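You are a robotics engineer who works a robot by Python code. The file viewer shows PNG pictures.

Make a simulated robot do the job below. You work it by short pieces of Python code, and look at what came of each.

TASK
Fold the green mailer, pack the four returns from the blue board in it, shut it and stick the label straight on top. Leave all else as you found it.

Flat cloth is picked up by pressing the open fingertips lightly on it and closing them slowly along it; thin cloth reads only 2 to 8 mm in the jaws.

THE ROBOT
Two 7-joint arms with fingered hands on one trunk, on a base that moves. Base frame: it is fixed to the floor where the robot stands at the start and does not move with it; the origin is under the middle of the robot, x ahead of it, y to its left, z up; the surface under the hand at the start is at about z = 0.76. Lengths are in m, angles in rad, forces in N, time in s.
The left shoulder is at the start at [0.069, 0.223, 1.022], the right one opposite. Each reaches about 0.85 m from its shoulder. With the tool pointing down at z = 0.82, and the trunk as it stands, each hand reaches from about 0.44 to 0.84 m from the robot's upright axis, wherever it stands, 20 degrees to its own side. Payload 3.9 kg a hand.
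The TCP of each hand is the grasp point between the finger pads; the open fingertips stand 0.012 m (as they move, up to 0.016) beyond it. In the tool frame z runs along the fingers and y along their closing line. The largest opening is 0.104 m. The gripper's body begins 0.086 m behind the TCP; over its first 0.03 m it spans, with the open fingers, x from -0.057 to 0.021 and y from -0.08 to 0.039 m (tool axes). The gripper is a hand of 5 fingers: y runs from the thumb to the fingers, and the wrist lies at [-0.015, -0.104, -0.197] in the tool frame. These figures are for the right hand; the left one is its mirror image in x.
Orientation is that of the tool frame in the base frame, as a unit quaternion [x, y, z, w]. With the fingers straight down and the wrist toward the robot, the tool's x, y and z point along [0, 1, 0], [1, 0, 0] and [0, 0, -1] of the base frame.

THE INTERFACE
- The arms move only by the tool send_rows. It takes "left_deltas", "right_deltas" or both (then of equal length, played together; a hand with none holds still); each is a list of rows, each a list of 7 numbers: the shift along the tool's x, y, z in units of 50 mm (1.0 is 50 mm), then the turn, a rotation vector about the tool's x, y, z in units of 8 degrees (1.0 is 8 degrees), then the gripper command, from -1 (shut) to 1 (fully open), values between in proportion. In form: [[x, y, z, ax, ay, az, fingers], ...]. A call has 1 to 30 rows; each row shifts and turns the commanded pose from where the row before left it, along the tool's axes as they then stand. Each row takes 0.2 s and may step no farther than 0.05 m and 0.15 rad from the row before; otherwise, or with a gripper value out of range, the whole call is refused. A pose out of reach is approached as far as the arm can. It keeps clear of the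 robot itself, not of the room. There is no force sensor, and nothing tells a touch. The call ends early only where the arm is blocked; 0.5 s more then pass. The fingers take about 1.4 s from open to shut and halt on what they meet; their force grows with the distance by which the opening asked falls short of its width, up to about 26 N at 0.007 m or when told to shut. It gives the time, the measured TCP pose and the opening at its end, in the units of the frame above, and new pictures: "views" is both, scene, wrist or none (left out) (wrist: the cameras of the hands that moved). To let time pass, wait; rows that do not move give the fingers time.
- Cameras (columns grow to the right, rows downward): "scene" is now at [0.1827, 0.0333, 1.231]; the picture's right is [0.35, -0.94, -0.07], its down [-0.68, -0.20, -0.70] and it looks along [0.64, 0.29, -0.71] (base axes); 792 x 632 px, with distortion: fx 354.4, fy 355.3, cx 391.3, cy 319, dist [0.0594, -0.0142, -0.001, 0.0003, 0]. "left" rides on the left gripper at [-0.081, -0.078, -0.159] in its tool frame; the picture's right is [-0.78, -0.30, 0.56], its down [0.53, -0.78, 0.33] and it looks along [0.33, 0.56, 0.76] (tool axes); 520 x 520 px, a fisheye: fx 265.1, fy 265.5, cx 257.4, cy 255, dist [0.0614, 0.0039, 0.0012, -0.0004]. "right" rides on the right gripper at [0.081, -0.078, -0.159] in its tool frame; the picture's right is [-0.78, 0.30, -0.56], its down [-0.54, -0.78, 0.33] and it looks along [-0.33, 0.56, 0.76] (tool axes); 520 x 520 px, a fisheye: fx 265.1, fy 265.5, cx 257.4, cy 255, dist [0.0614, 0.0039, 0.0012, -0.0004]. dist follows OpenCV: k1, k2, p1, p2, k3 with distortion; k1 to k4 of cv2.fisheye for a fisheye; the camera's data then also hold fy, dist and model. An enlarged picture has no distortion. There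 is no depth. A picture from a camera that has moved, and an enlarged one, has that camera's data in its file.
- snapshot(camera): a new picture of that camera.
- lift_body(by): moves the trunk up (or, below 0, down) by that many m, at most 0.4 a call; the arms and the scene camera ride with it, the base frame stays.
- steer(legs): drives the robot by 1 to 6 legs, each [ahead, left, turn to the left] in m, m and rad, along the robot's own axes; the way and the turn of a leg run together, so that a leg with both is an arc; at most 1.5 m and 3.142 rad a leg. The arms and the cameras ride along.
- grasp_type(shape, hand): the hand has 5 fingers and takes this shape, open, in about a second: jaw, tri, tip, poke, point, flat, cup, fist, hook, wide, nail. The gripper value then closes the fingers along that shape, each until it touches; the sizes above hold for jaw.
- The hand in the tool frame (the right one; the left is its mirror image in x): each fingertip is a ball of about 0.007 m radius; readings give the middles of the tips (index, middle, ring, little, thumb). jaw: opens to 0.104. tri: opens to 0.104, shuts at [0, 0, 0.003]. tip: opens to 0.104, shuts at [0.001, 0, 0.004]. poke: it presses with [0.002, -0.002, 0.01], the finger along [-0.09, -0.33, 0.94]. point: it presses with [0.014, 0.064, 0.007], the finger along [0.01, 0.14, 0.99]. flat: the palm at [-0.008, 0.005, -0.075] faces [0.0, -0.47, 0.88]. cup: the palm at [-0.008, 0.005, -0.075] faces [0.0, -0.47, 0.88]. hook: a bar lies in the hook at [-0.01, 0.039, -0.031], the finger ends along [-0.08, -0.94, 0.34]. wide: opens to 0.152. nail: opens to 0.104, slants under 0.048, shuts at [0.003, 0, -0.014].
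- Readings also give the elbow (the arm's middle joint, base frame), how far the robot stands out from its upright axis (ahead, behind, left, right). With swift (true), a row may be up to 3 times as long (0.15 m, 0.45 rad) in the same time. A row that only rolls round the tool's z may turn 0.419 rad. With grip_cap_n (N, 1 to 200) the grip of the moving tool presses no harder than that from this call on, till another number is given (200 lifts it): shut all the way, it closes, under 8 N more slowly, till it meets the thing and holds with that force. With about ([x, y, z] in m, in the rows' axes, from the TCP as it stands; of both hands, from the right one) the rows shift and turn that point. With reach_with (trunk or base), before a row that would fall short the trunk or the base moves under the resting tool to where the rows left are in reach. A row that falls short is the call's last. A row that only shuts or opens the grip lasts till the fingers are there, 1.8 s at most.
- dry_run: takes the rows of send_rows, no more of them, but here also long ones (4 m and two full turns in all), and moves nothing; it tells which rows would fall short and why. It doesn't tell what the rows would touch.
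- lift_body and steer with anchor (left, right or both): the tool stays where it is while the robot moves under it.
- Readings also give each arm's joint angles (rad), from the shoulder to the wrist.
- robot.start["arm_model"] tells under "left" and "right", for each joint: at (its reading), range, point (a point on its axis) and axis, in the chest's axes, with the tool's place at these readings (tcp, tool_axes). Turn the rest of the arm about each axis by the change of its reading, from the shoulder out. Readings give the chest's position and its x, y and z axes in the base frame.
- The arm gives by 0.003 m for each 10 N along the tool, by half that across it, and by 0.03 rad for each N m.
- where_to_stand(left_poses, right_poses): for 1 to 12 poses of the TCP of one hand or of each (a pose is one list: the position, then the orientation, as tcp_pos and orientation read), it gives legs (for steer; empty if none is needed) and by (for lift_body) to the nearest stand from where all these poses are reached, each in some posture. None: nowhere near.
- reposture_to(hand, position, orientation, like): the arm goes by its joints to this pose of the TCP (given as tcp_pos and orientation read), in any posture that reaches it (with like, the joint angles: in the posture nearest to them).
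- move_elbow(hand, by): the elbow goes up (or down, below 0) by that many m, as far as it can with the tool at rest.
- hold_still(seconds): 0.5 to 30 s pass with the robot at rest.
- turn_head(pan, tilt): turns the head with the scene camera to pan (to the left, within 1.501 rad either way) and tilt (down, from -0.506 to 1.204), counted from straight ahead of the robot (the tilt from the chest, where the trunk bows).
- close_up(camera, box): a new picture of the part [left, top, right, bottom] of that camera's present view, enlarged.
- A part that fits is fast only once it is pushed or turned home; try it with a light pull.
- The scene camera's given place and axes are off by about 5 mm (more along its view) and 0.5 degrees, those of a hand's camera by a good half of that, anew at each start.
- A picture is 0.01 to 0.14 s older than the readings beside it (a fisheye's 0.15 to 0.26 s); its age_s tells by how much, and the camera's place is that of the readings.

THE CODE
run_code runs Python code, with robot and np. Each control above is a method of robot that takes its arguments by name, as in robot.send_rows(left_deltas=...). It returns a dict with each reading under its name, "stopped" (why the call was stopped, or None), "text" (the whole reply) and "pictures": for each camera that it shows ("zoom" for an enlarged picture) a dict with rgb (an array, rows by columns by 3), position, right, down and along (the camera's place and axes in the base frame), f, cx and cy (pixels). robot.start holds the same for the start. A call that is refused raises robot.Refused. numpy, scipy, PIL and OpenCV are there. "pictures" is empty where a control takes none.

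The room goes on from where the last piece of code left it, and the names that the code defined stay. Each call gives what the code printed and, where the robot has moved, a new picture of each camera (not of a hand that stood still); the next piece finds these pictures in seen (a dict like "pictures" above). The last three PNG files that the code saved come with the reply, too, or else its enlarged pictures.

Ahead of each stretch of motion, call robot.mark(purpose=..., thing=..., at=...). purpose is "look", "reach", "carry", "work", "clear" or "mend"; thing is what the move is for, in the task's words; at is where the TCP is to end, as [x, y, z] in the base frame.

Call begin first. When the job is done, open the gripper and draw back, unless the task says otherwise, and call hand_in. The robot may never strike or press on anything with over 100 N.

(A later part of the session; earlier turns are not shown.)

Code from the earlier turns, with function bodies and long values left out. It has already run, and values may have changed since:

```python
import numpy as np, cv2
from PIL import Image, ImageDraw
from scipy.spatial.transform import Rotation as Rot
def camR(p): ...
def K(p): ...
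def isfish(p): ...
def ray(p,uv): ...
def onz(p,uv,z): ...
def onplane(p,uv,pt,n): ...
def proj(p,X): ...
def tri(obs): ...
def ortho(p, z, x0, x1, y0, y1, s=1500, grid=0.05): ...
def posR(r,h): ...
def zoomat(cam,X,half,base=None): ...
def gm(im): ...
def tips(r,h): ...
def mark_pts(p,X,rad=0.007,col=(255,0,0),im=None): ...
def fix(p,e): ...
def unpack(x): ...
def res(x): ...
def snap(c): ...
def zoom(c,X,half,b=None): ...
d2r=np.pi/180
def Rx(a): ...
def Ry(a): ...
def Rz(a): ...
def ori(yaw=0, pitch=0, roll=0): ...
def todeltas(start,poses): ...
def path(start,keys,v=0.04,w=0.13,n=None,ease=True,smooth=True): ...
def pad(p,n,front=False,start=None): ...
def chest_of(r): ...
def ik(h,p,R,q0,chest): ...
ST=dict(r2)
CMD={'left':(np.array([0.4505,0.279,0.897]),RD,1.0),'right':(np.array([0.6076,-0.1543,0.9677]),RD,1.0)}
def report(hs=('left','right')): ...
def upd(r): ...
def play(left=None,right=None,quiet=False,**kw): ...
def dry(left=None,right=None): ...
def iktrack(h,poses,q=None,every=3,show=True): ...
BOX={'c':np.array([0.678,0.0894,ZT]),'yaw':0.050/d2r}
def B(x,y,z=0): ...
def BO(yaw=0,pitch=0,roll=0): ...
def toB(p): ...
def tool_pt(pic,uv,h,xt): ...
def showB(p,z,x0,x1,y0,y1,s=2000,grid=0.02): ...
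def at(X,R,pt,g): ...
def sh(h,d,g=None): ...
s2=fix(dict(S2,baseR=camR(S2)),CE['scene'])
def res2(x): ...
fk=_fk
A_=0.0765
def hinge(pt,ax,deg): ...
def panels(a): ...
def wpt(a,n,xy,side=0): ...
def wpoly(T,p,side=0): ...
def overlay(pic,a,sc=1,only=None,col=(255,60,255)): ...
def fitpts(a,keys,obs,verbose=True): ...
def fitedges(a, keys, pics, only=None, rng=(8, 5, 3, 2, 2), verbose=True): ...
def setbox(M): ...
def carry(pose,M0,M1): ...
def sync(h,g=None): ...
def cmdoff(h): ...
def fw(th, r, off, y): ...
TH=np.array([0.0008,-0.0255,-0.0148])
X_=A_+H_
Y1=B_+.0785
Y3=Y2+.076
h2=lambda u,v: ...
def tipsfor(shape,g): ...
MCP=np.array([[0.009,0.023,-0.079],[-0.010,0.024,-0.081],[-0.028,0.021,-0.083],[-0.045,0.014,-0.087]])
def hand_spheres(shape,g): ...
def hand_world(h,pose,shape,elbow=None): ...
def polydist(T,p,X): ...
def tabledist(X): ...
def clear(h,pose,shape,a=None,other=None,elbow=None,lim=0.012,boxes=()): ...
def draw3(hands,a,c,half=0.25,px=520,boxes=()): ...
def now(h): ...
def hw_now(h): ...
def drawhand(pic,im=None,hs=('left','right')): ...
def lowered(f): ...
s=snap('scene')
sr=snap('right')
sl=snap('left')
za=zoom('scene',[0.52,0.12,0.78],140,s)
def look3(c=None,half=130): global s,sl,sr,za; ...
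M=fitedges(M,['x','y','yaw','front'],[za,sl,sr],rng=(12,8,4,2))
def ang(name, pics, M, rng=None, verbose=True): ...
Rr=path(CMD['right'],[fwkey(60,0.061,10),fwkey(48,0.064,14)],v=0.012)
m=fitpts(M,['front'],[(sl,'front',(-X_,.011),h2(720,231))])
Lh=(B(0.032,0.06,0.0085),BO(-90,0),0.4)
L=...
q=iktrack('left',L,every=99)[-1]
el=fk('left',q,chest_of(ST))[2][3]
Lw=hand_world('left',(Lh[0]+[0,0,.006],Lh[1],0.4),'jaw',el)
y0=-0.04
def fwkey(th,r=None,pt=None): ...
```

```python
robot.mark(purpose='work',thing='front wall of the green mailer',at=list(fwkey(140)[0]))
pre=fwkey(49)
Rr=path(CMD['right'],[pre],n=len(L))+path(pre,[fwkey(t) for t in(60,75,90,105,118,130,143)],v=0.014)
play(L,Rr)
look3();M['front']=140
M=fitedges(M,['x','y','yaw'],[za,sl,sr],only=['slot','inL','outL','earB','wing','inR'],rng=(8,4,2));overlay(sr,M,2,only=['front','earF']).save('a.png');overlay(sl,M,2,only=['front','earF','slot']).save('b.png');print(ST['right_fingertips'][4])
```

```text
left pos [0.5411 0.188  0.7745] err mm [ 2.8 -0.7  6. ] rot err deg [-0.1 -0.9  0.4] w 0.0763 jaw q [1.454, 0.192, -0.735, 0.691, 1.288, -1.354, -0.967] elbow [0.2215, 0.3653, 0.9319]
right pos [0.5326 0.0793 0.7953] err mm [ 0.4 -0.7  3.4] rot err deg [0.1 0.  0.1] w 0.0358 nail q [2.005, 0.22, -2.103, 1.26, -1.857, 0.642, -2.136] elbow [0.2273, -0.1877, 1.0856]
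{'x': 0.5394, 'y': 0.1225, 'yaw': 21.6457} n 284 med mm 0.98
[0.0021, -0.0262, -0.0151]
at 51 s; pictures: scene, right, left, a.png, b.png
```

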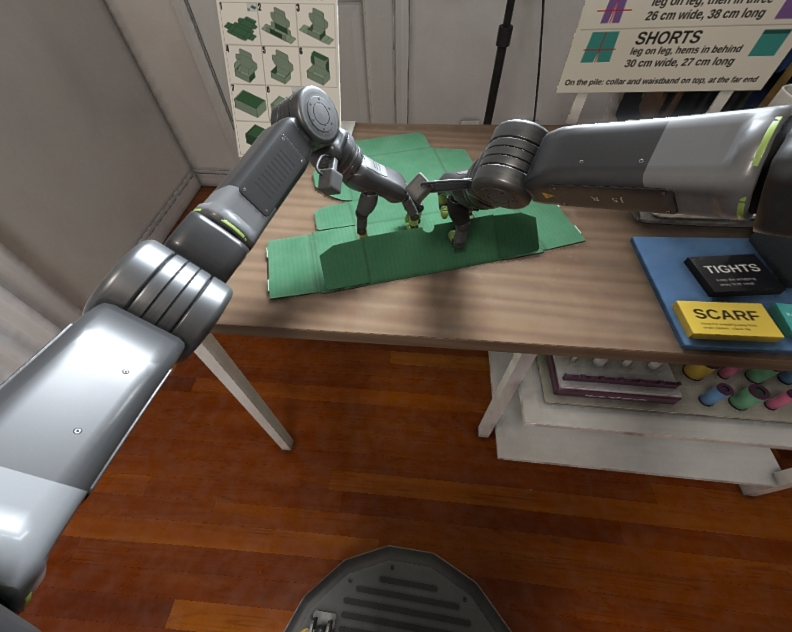

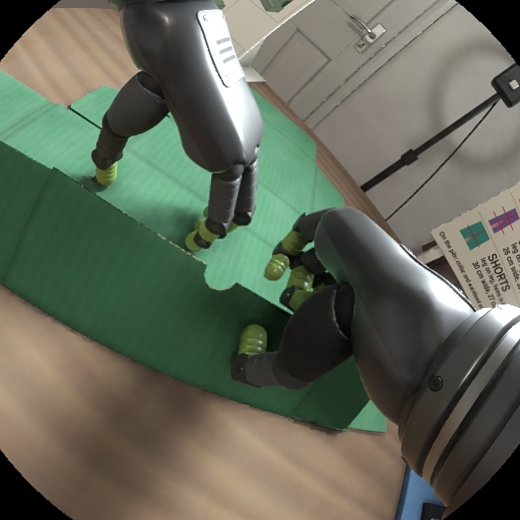

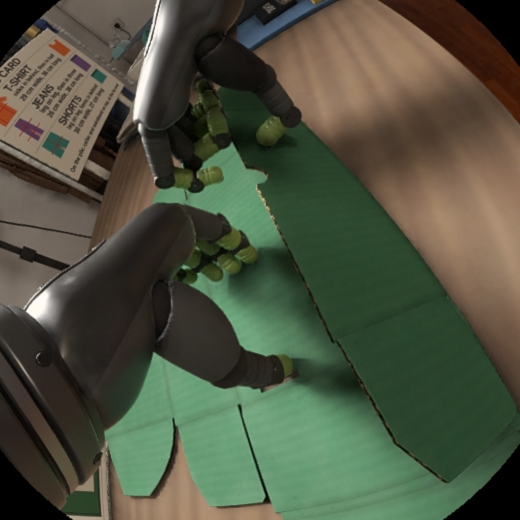

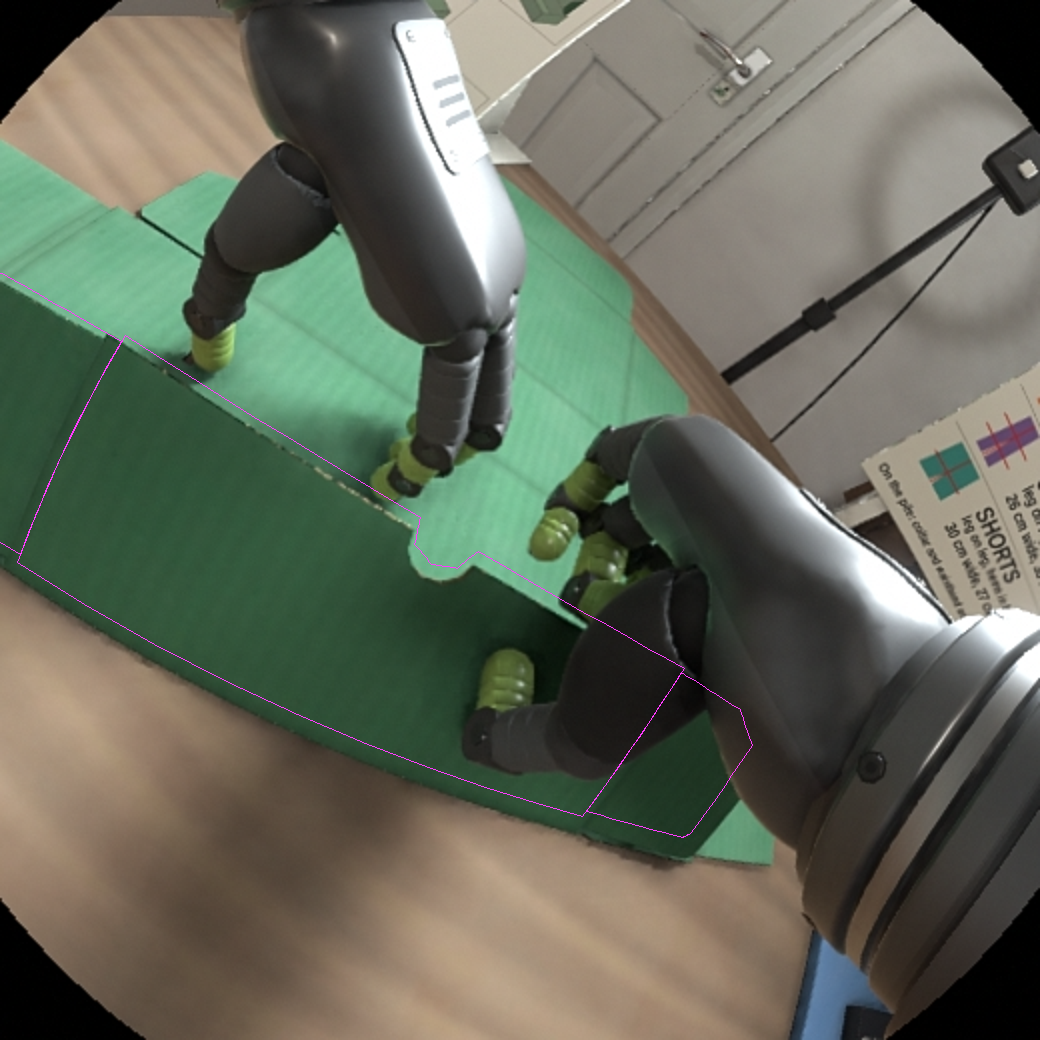

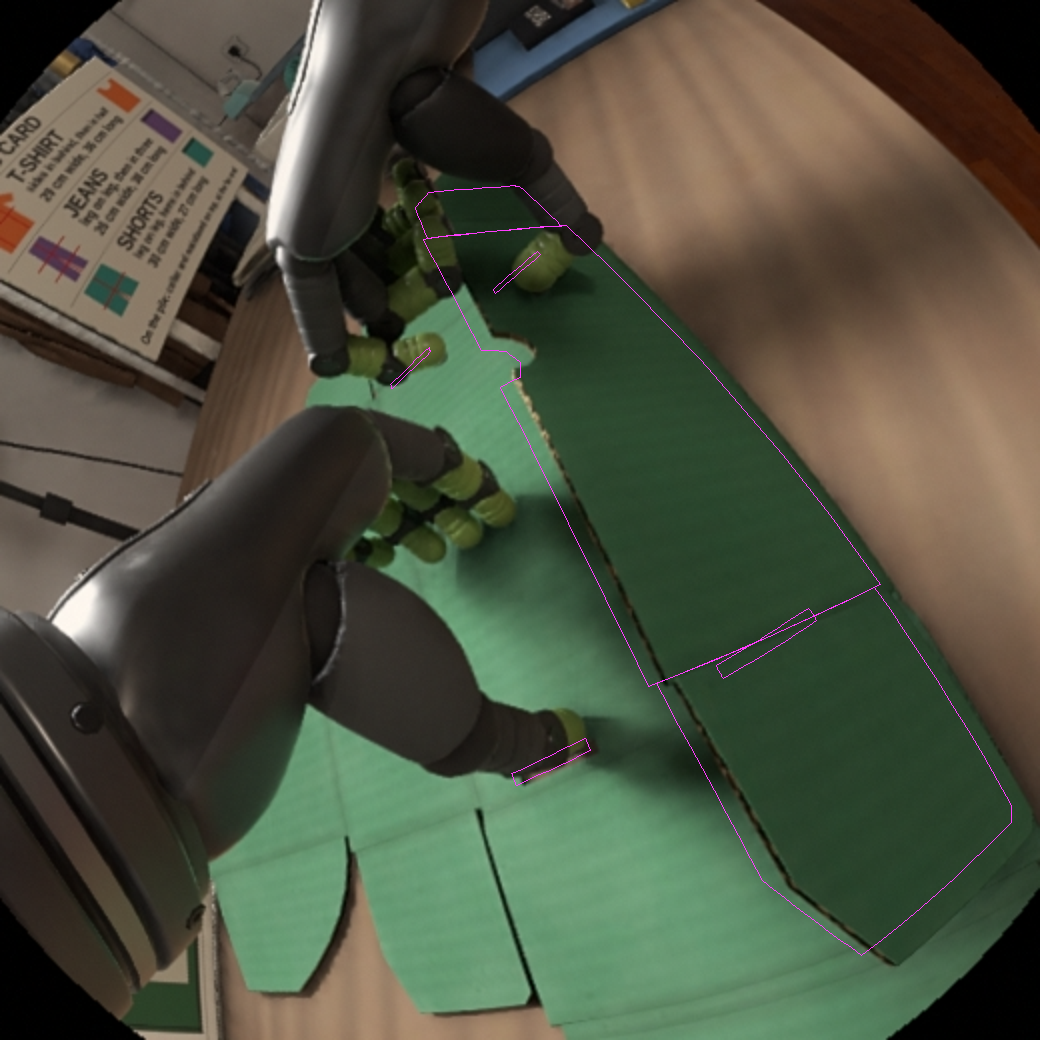

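```python
obs=[(sl,'front',(-X_,.115),h2(668,683)),(sl,'front',(-X_,.011),h2(514,372)),(sl,'earFL',(-A_-.06,.187),h2(896,965)),(sl,'floor',(A_,.115),h2(479,810)),(sl,'outL',(.0775,Y1),h2(552,1025)),(sr,'front',(-X_,.115),h2(108,335)),(sr,'front',(-X_,-.011),h2(476,566)),(sr,'outL',(.0775,Y1),h2(117,207)),(sr,'inR',(-.071,-Y3),h2(770,865))]
M=fitpts(M,['x','y','yaw','front'],obs);setbox(M)
y0=toB(tips(ST,'right')[4])[1]
Rr=path(CMD['right'],[fwkey(t) for t in(120,100,80,62)],v=0.018)
play(None,Rr)
look3();M['front']=75
overlay(sr,M,2,only=['front','earF']).save('a.png');overlay(sl,M,2,only=['front','earF','slot']).save('b.png')
zc_=zoom('scene',[0.78,0.45,0.80],70,s)
c0=ortho(s2,0.765,0.72,0.86,0.28,0.60,s=2500,grid=0.02);c1=ortho(zc_,0.765,0.72,0.86,0.28,0.60,s=2500,grid=0.02)
Image.fromarray(np.vstack([np.array(c0),np.array(c1)])).save('c.png')
```

```text
{'x': 0.5341, 'y': 0.1227, 'yaw': 20.5595, 'front': 136.0013} res mm [ 0.9 -0.4  0.4 -1.  -2.4 -0.1  1.2 -1.1  0.3  0.  -1.1 -0.2 -1.4  0.   0.3 -0.8  0.5 -0.9]
right pos [0.4676 0.0546 0.805 ] err mm [ 1.3 -2.   0.9] rot err deg [-0.   0.1  0.3] w 0.0351 nail q [2.061, 0.435, -2.093, 1.705, -2.311, 0.721, -1.735] elbow [0.2069, -0.2547, 1.0969]
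at 53 s; pictures: scene, right, a.png, b.png, c.png
```

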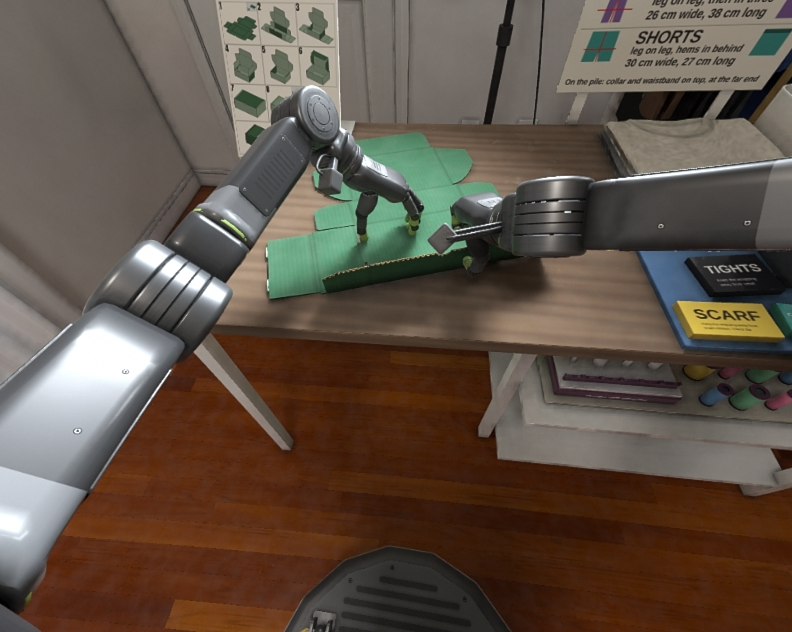

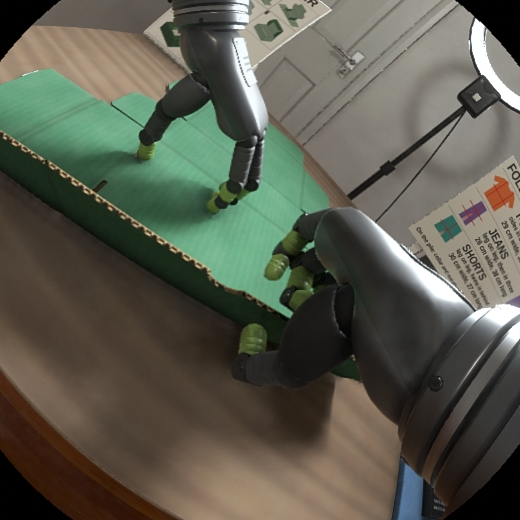

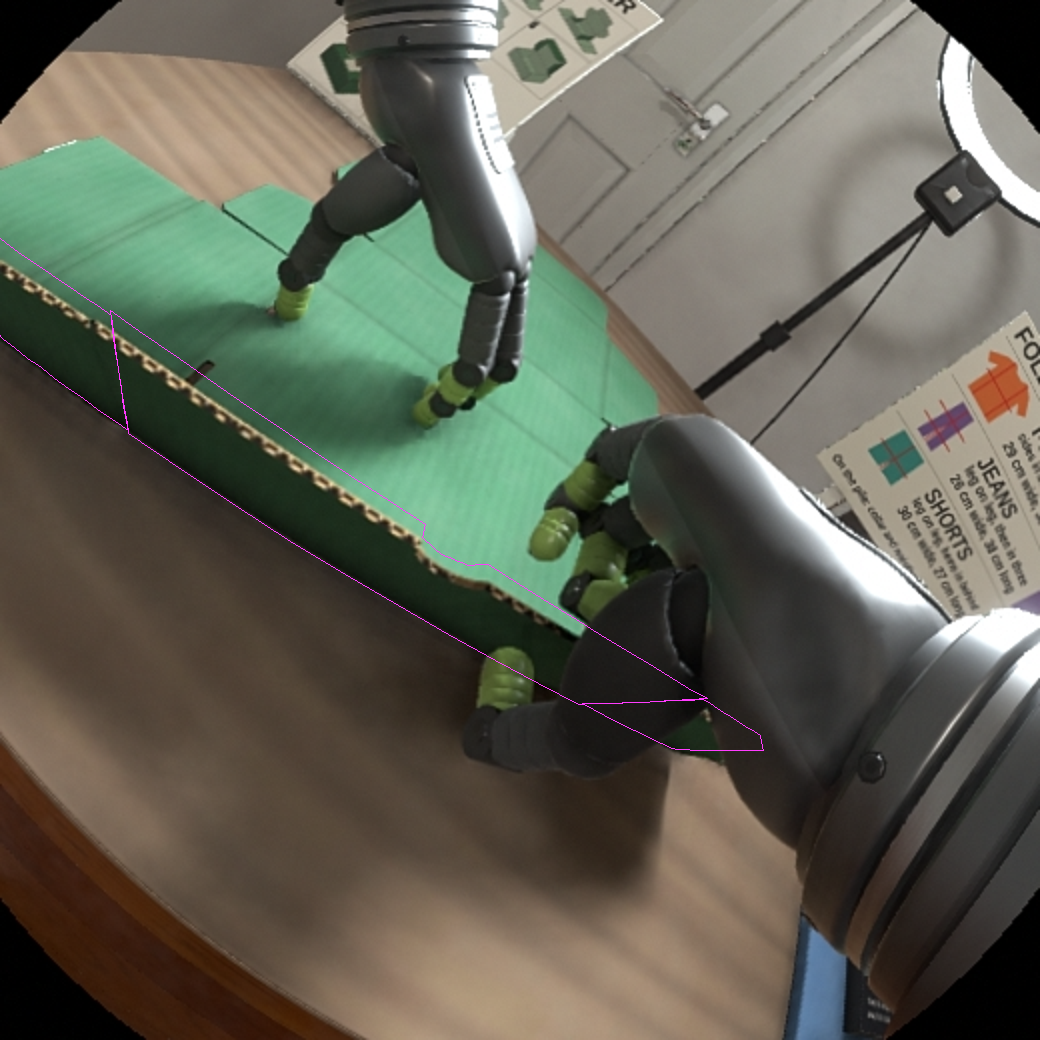

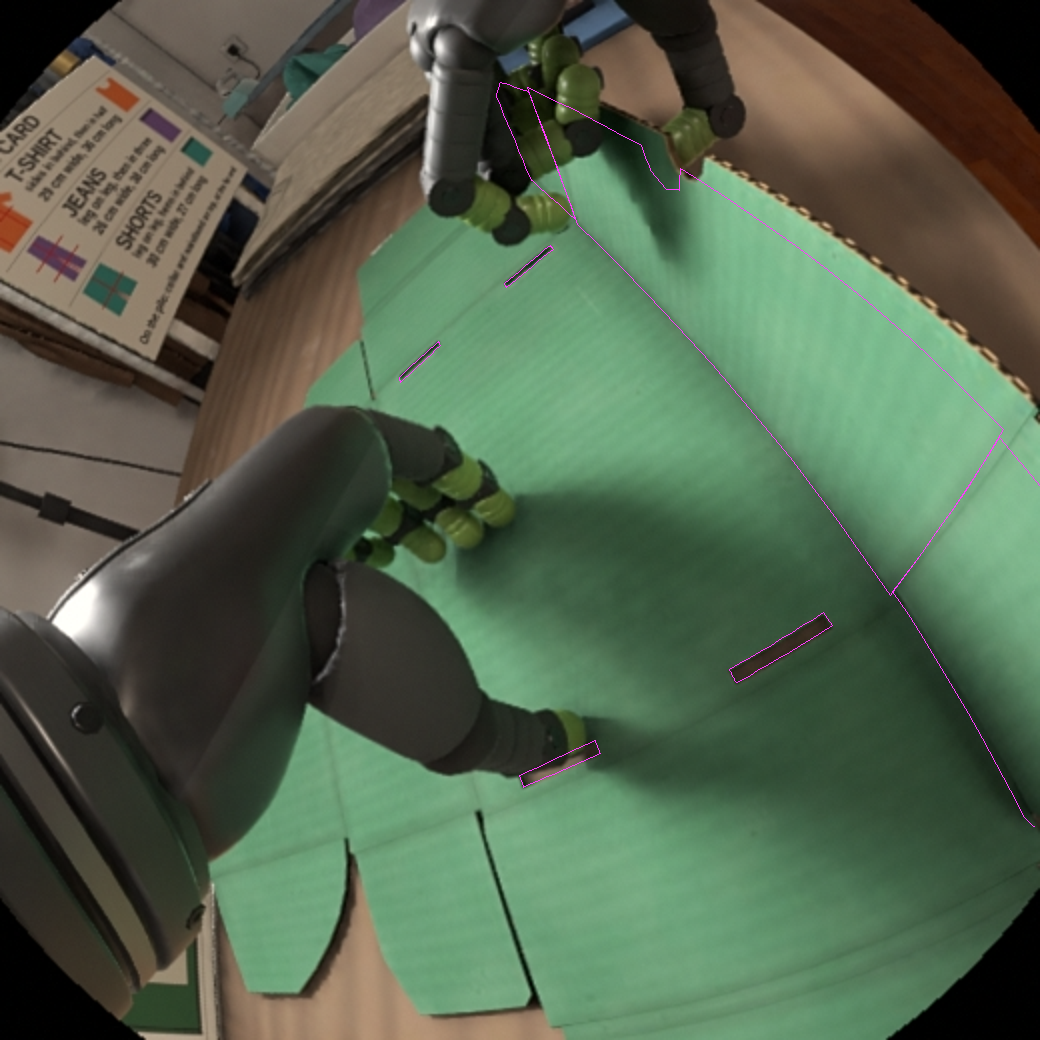

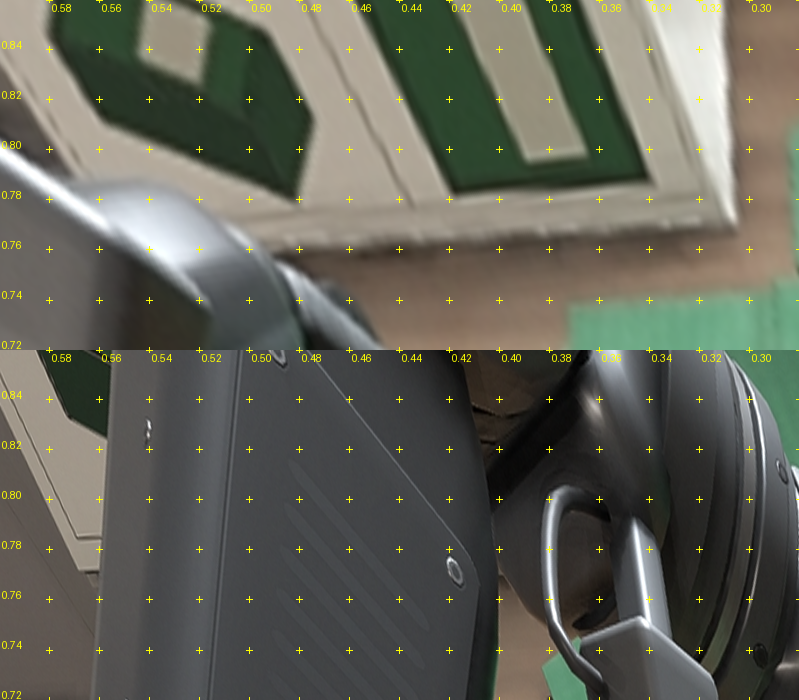

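```python
m=fitpts(M,['front'],[(sl,'front',(-X_,.011),h2(706,157)),(sl,'front',(-X_,.115),h2(1034,408))]);M['front']=m['front'];th=M['front']
TC=np.array([0.002,0,-0.0143])
Rp=BO(0,90-th);pin=at(fw(th,0.060,0,-0.035),Rp,TC,-0.3)
robot.mark(purpose='reach',thing='front wall of the green mailer',at=list(pin[0]))
L=path(CMD['left'],[(CMD['left'][0]+[0,0.004,0.03],CMD['left'][1],0.5),(B(0.07,0.22,0.12),BO(-90,10),1.0)],v=[0.015,0.04])
Rr=path(CMD['right'],[pin],n=4)
Rr=Rr+[(pin[0],pin[1],g) for g in(-0.5,-0.7,-0.9,-1,-1)]
print(clear('right',pin,'nail',M));dry(L,Rr)
play(L,Rr,grip_cap_n=15)
upd(robot.grasp_type(shape='flat',hand='left'));print(ST['left_fingertips'],ST['left_grip_width'],ST['right_fingertips'],ST['right_grip_width'])
look3();p=np.array(ST['left_tcp_pos'])
e1=zoom('scene',p+[0,0,0.06],80,s);e2=zoom('right',p+[0,0,0.06],110,sr)
mark_pts(e1,tips(ST,'left')).save('a.png');mark_pts(e2,tips(ST,'left')).resize((900,900)).save('b.png')
```

```text
{'front': 68.6425} res mm [0.2 0.6 0.2 0.3]
front:m3 -3,r2 -2,r3 -2
every row is in reach
left fingertips at the last pose, as now bent (base frame): [[0.531, 0.31, 0.884], [0.547, 0.316, 0.884], [0.562, 0.322, 0.888], [0.576, 0.328, 0.903], [0.506, 0.394, 0.869]]
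right fingertips at the last pose, as now bent (base frame): [[0.477, 0.064, 0.826], [0.444, 0.039, 0.847], [0.444, 0.022, 0.853], [0.445, 0.01, 0.859], [0.432, 0.046, 0.809]]
left pos [0.5213 0.3526 0.8812] err mm [-1.1 -0.7  1.2] rot err deg [ 0.1 -0.7  0.1] w 0.0985 jaw q [1.515, 0.511, -0.555, 0.778, 1.487, -1.588, -1.087] elbow [0.1953, 0.4648, 0.9656]
right pos [0.4603 0.0549 0.8061] err mm [ 0.4 -0.4  2. ] rot err deg [-0.1 -0.1 -0. ] w 0.0124 nail q [1.958, 0.517, -2.028, 1.829, -2.681, 0.812, -1.534] elbow [0.1981, -0.2803, 1.066]
[[-0.0109, 0.0913, -0.0182], [0.0112, 0.1033, -0.0163], [0.0328, 0.0946, -0.0213], [0.0552, 0.0752, -0.0349], [-0.0473, 0.0531, -0.0455]] 0.0001 [[0.0049, 0.0019, -0.0154], [-0.0088, -0.0039, -0.0509], [-0.0251, -0.007, -0.0602], [-0.0361, -0.0079, -0.067], [0.0032, -0.0124, -0.015]] 0.0001
at 56 s; pictures: scene, right, left, a.png, b.png
```

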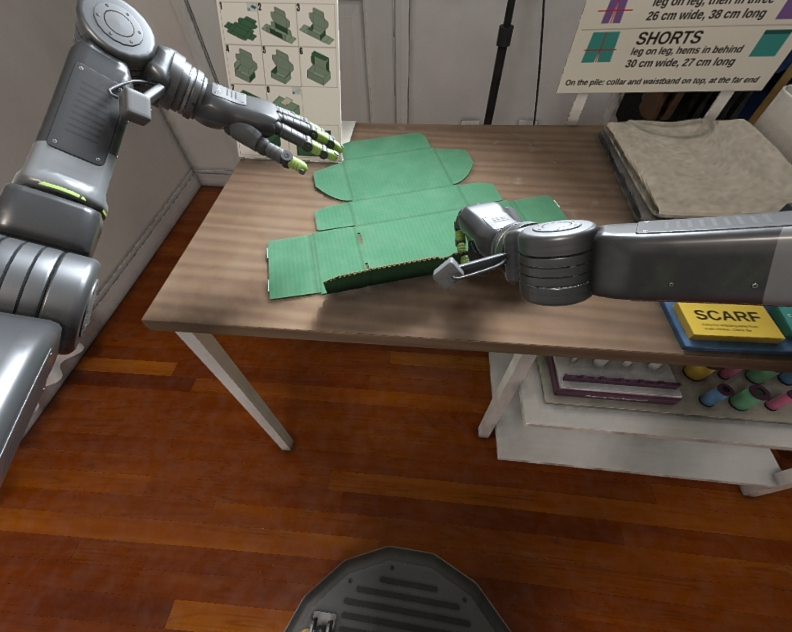

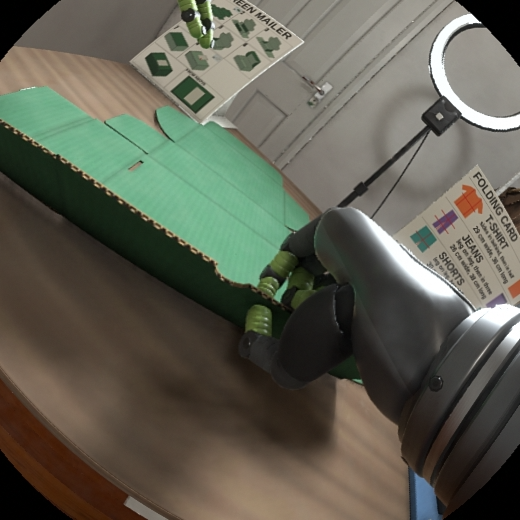

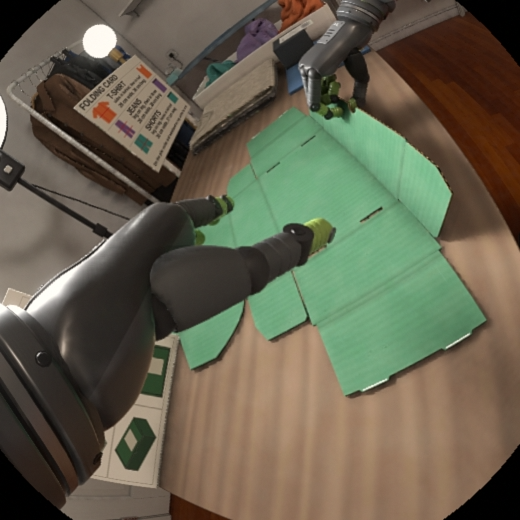

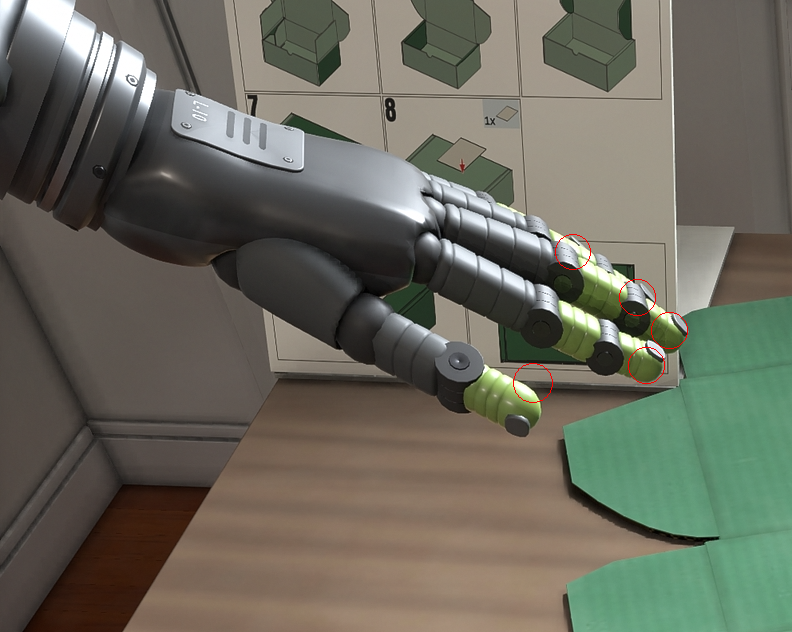

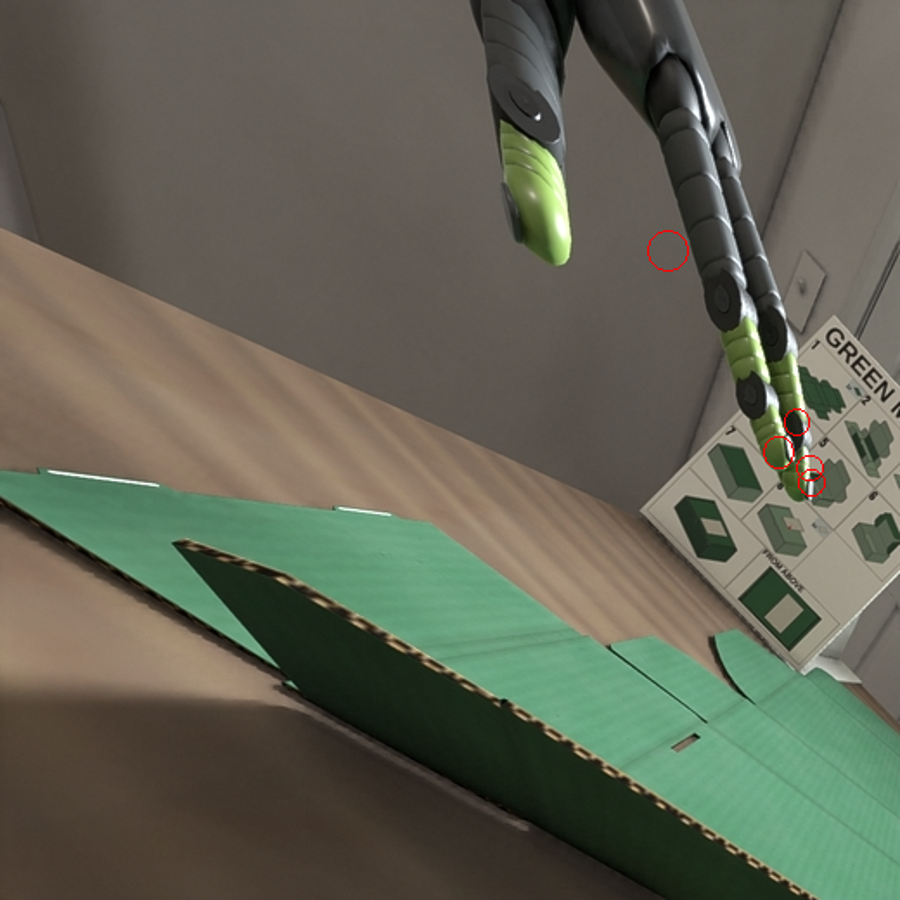

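```python
d=robot.dry_run(left_deltas=[[0,0,0,0,0,0,1]],right_deltas=[[0,0,0,0,0,0,-1]])
for h in('left','right'):
    T=np.array(d[h+' fingertips at the last pose, as now bent (base frame)']);print(h,CMD[h][1].inv().apply(T-CMD[h][0]))
p,R=posR(ST,'left')
k=520/900
for n,a,b_ in(('thumb hub',(458,361),(527*k,101*k)),('thumb tip',(520,412),(548*k,238*k)),('idx pip',(543,327),(722*k,297*k)),('idx dip',(604,357),(752*k,396*k))):
    X,e=tri([(e1,a),(e2,b_)]);print(n,R.inv().apply(X-p),e)
zc_=zoom('scene',[0.78,0.45,0.80],70,s)
c0=ortho(s2,0.765,0.72,0.86,0.28,0.60,s=2500,grid=0.02);c1=ortho(zc_,0.765,0.72,0.86,0.28,0.60,s=2500,grid=0.02)
Image.fromarray(np.vstack([np.array(c0),np.array(c1)])).save('c.png')
ortho(sl,0.765,0.66,0.90,0.24,0.62,s=2500,grid=0.02).save('b.png')
```

```text
left [[-0.0125  0.091  -0.0185]
 [ 0.0095  0.1035 -0.0173]
 [ 0.0301  0.0948 -0.0219]
 [ 0.0524  0.0744 -0.0366]
 [-0.0489  0.0526 -0.0456]]
right [[ 0.0051  0.0024 -0.0151]
 [-0.0084 -0.0027 -0.0514]
 [-0.0249 -0.0069 -0.0606]
 [-0.0365 -0.0081 -0.0665]
 [ 0.0025 -0.0113 -0.0151]]
thumb hub [-0.055   0.0251 -0.0566] [0.0108, 0.0108]
thumb tip [-0.0621  0.0376 -0.0349] [0.0125, 0.0125]
idx pip [-0.0195  0.0603 -0.0484] [0.0006, 0.0006]
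idx dip [-0.0161  0.0772 -0.0292] [0.0004, 0.0004]
at 56 s; pictures: scene, c.png, b.png
```

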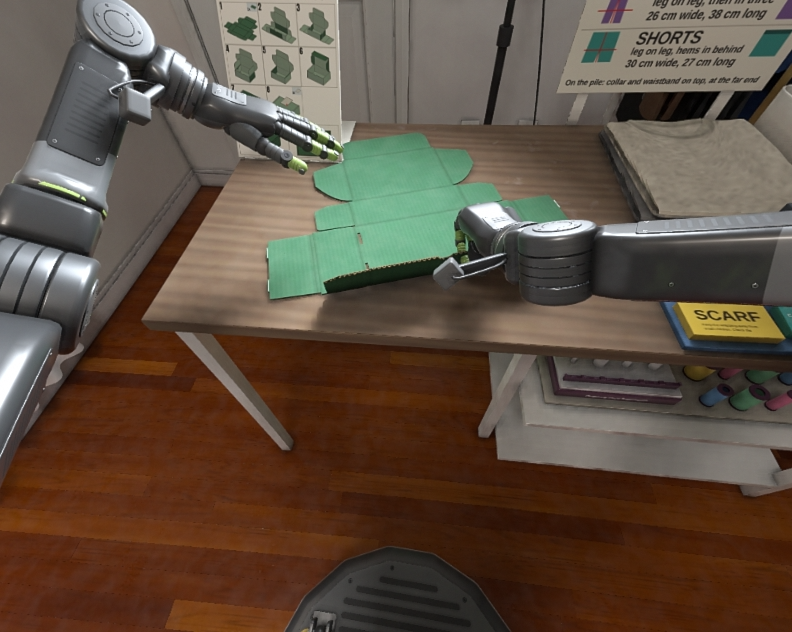

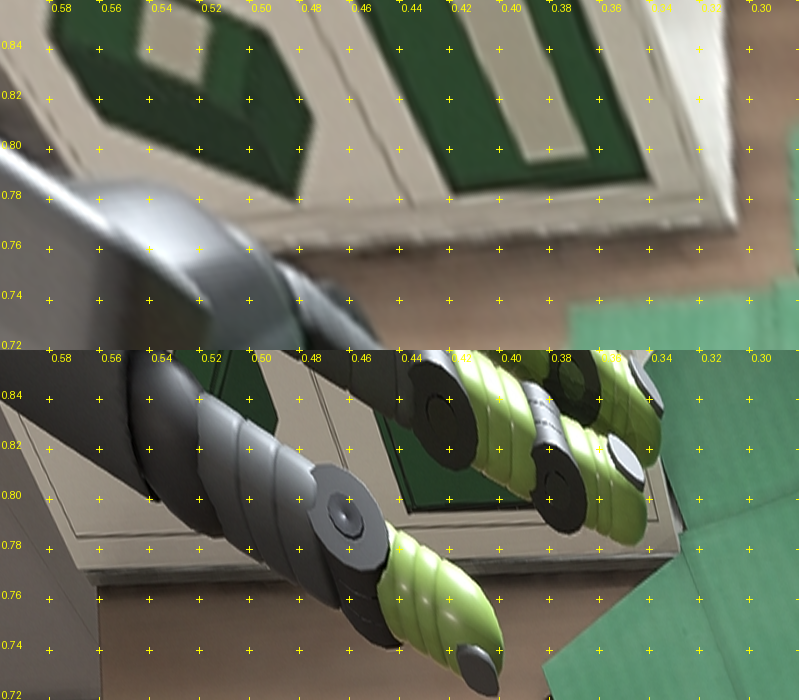

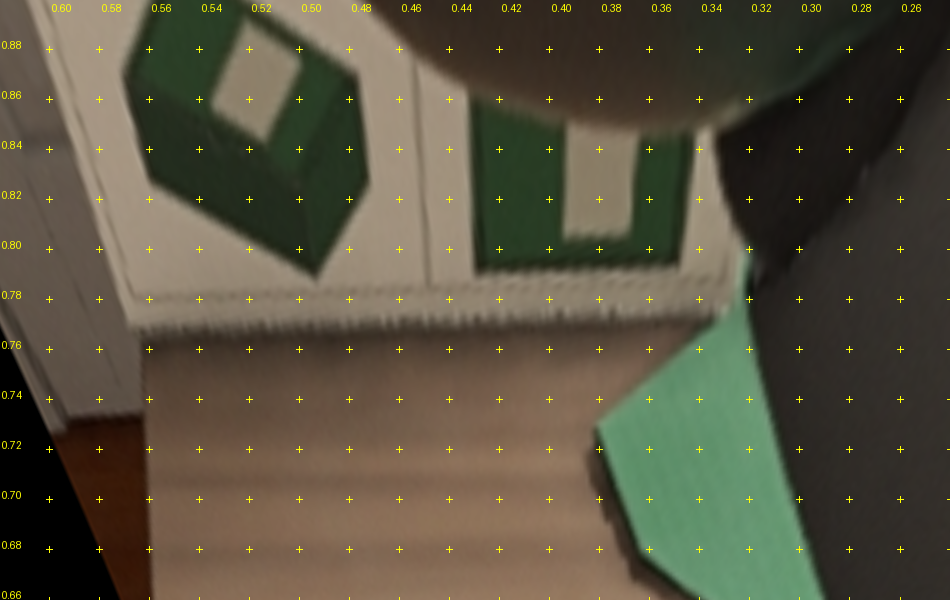

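```python
_hs=hand_spheres
def flat_spheres():
    S=[]
    def cap(a,b,r0,r1,name):
        a=np.array(a,float);b=np.array(b,float);n=max(2,int(np.linalg.norm(b-a)/(0.6*min(r0,r1)))+1)
        for t in np.linspace(0,1,n): S.append((*(a+(b-a)*t),r0+(r1-r0)*t,name))
    T=np.array([[0.011,0.091,-0.018],[-0.011,0.103,-0.0165],[-0.032,0.0946,-0.0213],[-0.054,0.075,-0.035]])
    for i in range(4): m=MCP[i]*.25+T[i]*.75;cap(MCP[i],m,.0105,.0085,'imrl'[i]+'1');cap(m,T[i],.008,.007,'imrl'[i]+'3')
    cap([.045,.022,-.058],[.053,.043,-.043],.0105,.008,'t3');cap([.03,-.005,-.08],[.045,.022,-.058],.011,.0105,'t2');cap([0.006,-0.040,-0.108],[.026,-.012,-.085],.021,.016,'t1')
    C,r,n=_hs('jaw',1.0);k=np.isin(n,['palm','cuff','wrist','cam','bracket'])
    return np.vstack([[s[:3] for s in S],C[k]]),np.r_[[s[3] for s in S],r[k]],np.r_[[s[4] for s in S],n[k]]
FLS=flat_spheres()
def hand_spheres(shape,g): return FLS if shape=='flat' else _hs(shape,g)
PT=np.array([0.011,0.103,-0.0165]);PA=np.array([0,.785,.62]);PN=np.array([0,-.62,.785])
def paddle(th,sig,tau,lead=0):
    t=(th+lead)*d2r;u=np.array([np.cos(t),0,np.sin(t)]);m=np.array([-np.sin(t),0,np.cos(t)]);yh=np.array([0,1.,0])
    d=-yh*np.cos(tau*d2r)-u*np.sin(tau*d2r)
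    a=d*np.cos(sig*d2r)-m*np.sin(sig*d2r);n=m*np.cos(sig*d2r)+d*np.sin(sig*d2r)
    W=np.c_[a,n,np.cross(a,n)];Tt=np.c_[PA,PN,np.cross(PA,PN)]
    return Rz(BOX['yaw'])*Rot.from_matrix(W@np.linalg.inv(Tt))
def bw(th,r,off,y):
    t=th*d2r;return B(A_+r*np.cos(t)+off*np.sin(t),y,0.0015+r*np.sin(t)-off*np.cos(t))
Mnow=dict(M);MT=dict(x=0.425,y=0.085,yaw=18,front=69,inL=3);setbox(MT)
def bkey(th):
    r=np.interp(th,[10,60,90,170],[0.095,0.082,0.072,0.066]);sig=np.interp(th,[10,35,65,90,170],[14,4,-14,-20,-26]);tau=np.interp(th,[10,45,90,130,170],[0,12,24,18,8])
    return at(bw(th,r,0.0085,np.interp(th,[10,60],[0.10,0.088])),paddle(th,sig,tau,np.interp(th,[10,40,170],[6,4,4])),PT,1.0)
pre=at(B(0.172,0.205,0.022),paddle(10,13,0,6),PT,1.0)
mid=at(B(0.16,0.22,0.11),paddle(90,0,12),PT,1.0)
LP=path(CMD['left'],[mid,pre]);qs=iktrack('left',LP,every=4);dry(LP)
Rh=(B(-0.018,0.03,0.0145),BO(0,0),0.55);Rw=hand_world('right',Rh,'nail')
print('hold',clear('right',Rh,'nail',dict(MT,back=112)))
q=qs[-1]
for th in(10,20,30,45,60,75,90,110,130,150,170):
    p=bkey(th);q,e,er=ik('left',p[0],p[1],q,chest_of(ST));el=fk('left',q,chest_of(ST))[2][3]
    print(th,q.round(2),'%.3f'%e,el.round(2),clear('left',p,'flat',dict(MT,back=th),Rw if th<115 else None,el))
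draw3([hand_world('left',bkey(10),'flat'),Rw,hand_world('left',bkey(90),'flat')],[dict(MT,back=10),dict(MT,back=90)],B(0.05,0.1,0.1),0.35).save('a.png')
setbox(Mnow)
```

```text
0 [0.514 0.355 0.882] [ 1.52  0.51 -0.55  0.73  1.5  -1.62 -1.05] err 0.000 0.000 elb [0.2  0.46 0.97]
4 [0.459 0.37  0.89 ] [ 1.49  0.58 -0.54  0.7   1.71 -1.77 -0.68] err 0.000 0.000 elb [0.18 0.49 0.96]
8 [0.427 0.38  0.894] [ 1.41  0.63 -0.51  0.64  1.9  -1.84 -0.31] err 0.000 0.000 elb [0.17 0.5  0.94]
12 [0.416 0.383 0.895] [ 1.27  0.65 -0.43  0.66  2.07 -1.82  0.1 ] err 0.000 0.000 elb [0.15 0.51 0.91]
16 [0.427 0.383 0.892] [ 1.17  0.66 -0.4   0.67  2.19 -1.75  0.53] err 0.000 0.000 elb [0.14 0.51 0.89]
20 [0.462 0.381 0.881] [ 1.11  0.63 -0.4   0.66  2.27 -1.63  0.95] err 0.000 0.000 elb [0.13 0.5  0.87]
23 [0.496 0.378 0.872] [ 1.11  0.6  -0.42  0.62  2.3  -1.54  1.21] err 0.000 0.000 elb [0.14 0.49 0.87]
every row is in reach
left fingertips at the last pose, as now bent (base frame): [[0.54, 0.347, 0.796], [0.526, 0.332, 0.782], [0.502, 0.334, 0.779], [0.473, 0.349, 0.78], [0.556, 0.399, 0.819]]
hold table:t3 4,i3 4 | floor:t3 1,i3 1 | front:t3 5,t2 11 | back:i1 12,i2 12 | lid:palm 11
10 [ 1.11  0.46 -0.47  0.71  2.24 -1.33  1.24] 0.000 [0.16 0.45 0.85] table:r3 0,l3 1,m3 3 | back:r3 -3 | lid:i3 -5,m3 -2,r3 -0 | earBL:r1 -9,l1 -8,l3 -8 | wingL:m1 -9,m3 -7,i3 -6
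20 [ 1.16  0.43 -0.46  0.61  2.24 -1.46  1.04] 0.000 [0.17 0.44 0.86] table:wrist 6,l3 8,palm 9 | back:r3 -2 | lid:i3 -7,m3 -2 | earBL:l1 -9,l3 -8,r1 -8 | wingL:m1 -8,i3 -7,i1 -6
30 [ 1.23  0.4  -0.47  0.48  2.23 -1.6   0.86] 0.000 [0.18 0.43 0.88] back:r3 -2 | lid:i3 -7,m3 -2 | earBL:l1 -9,l3 -6,r1 -5 | wingL:i1 -8,i3 -8,m1 -6
45 [ 1.42  0.31 -0.53  0.13  2.17 -1.83  0.51] 0.001 [0.21 0.41 0.93] back:r3 0,m3 4 | lid:i3 -7 | earBL:r1 -0,r3 0,l1 0 | wingL:i1 -7,i3 -7,t2 -1
60 [ 1.47  0.31 -0.62  0.13  2.13 -1.91  0.3 ] 0.004 [0.22 0.4  0.94] back:m3 1,r3 2 | lid:i3 -6,m3 0 | earBL:r3 4,r1 5,l3 6 | wingL:t3 -10,t2 -9
75 [ 1.54  0.3  -0.92  0.14  2.25 -1.98  0.09] 0.002 [0.22 0.4  0.96] back:m3 -0,r3 2 | lid:i3 -5,m3 0 | earBL:r3 5,r1 8,l3 9 | wingL:t3 -5,t2 -1,i3 -0
90 [ 1.45  0.48 -0.92  0.65  2.19 -1.82  0.14] 0.000 [0.2  0.45 0.94] back:m3 -0,r3 3 | lid:i3 -4,m3 2 | earBL:r3 6,m1 9,m3 10 | wingL:t3 -1,i3 2,i1 3
110 [ 1.31  0.66 -0.87  1.14  2.1  -1.57  0.05] 0.000 [0.16 0.5  0.91] back:m3 -0,r3 3 | lid:i3 -4 | earBL:r3 7,m1 9,m3 9 | wingL:t3 1,i3 2,i1 4
130 [ 1.19  0.78 -0.85  1.45  1.96 -1.37 -0.1 ] 0.000 [0.12 0.54 0.9 ] back:m3 0,r3 4 | lid:i3 -3 | earBL:r3 7,m1 9,m3 10 | wingL:i3 2,t3 3,i1 5
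150 [ 1.09  0.86 -0.83  1.64  1.81 -1.18 -0.32] 0.000 [0.09 0.55 0.89] back:m3 -0,r3 4 | lid:i3 -3 | earBL:r3 8,m1 10,m3 10 | wingL:i3 2,t3 5,i1 6
170 [ 0.99  0.91 -0.84  1.77  1.63 -1.   -0.53] 0.000 [0.07 0.56 0.88] floor:m3 11 | back:m3 -0,r3 4,i3 6 | lid:i3 -3 | earBL:r3 10,m1 10,m3 11 | wingL:i3 2,i1 7,t3 7
at 56 s; pictures: scene, a.png
```

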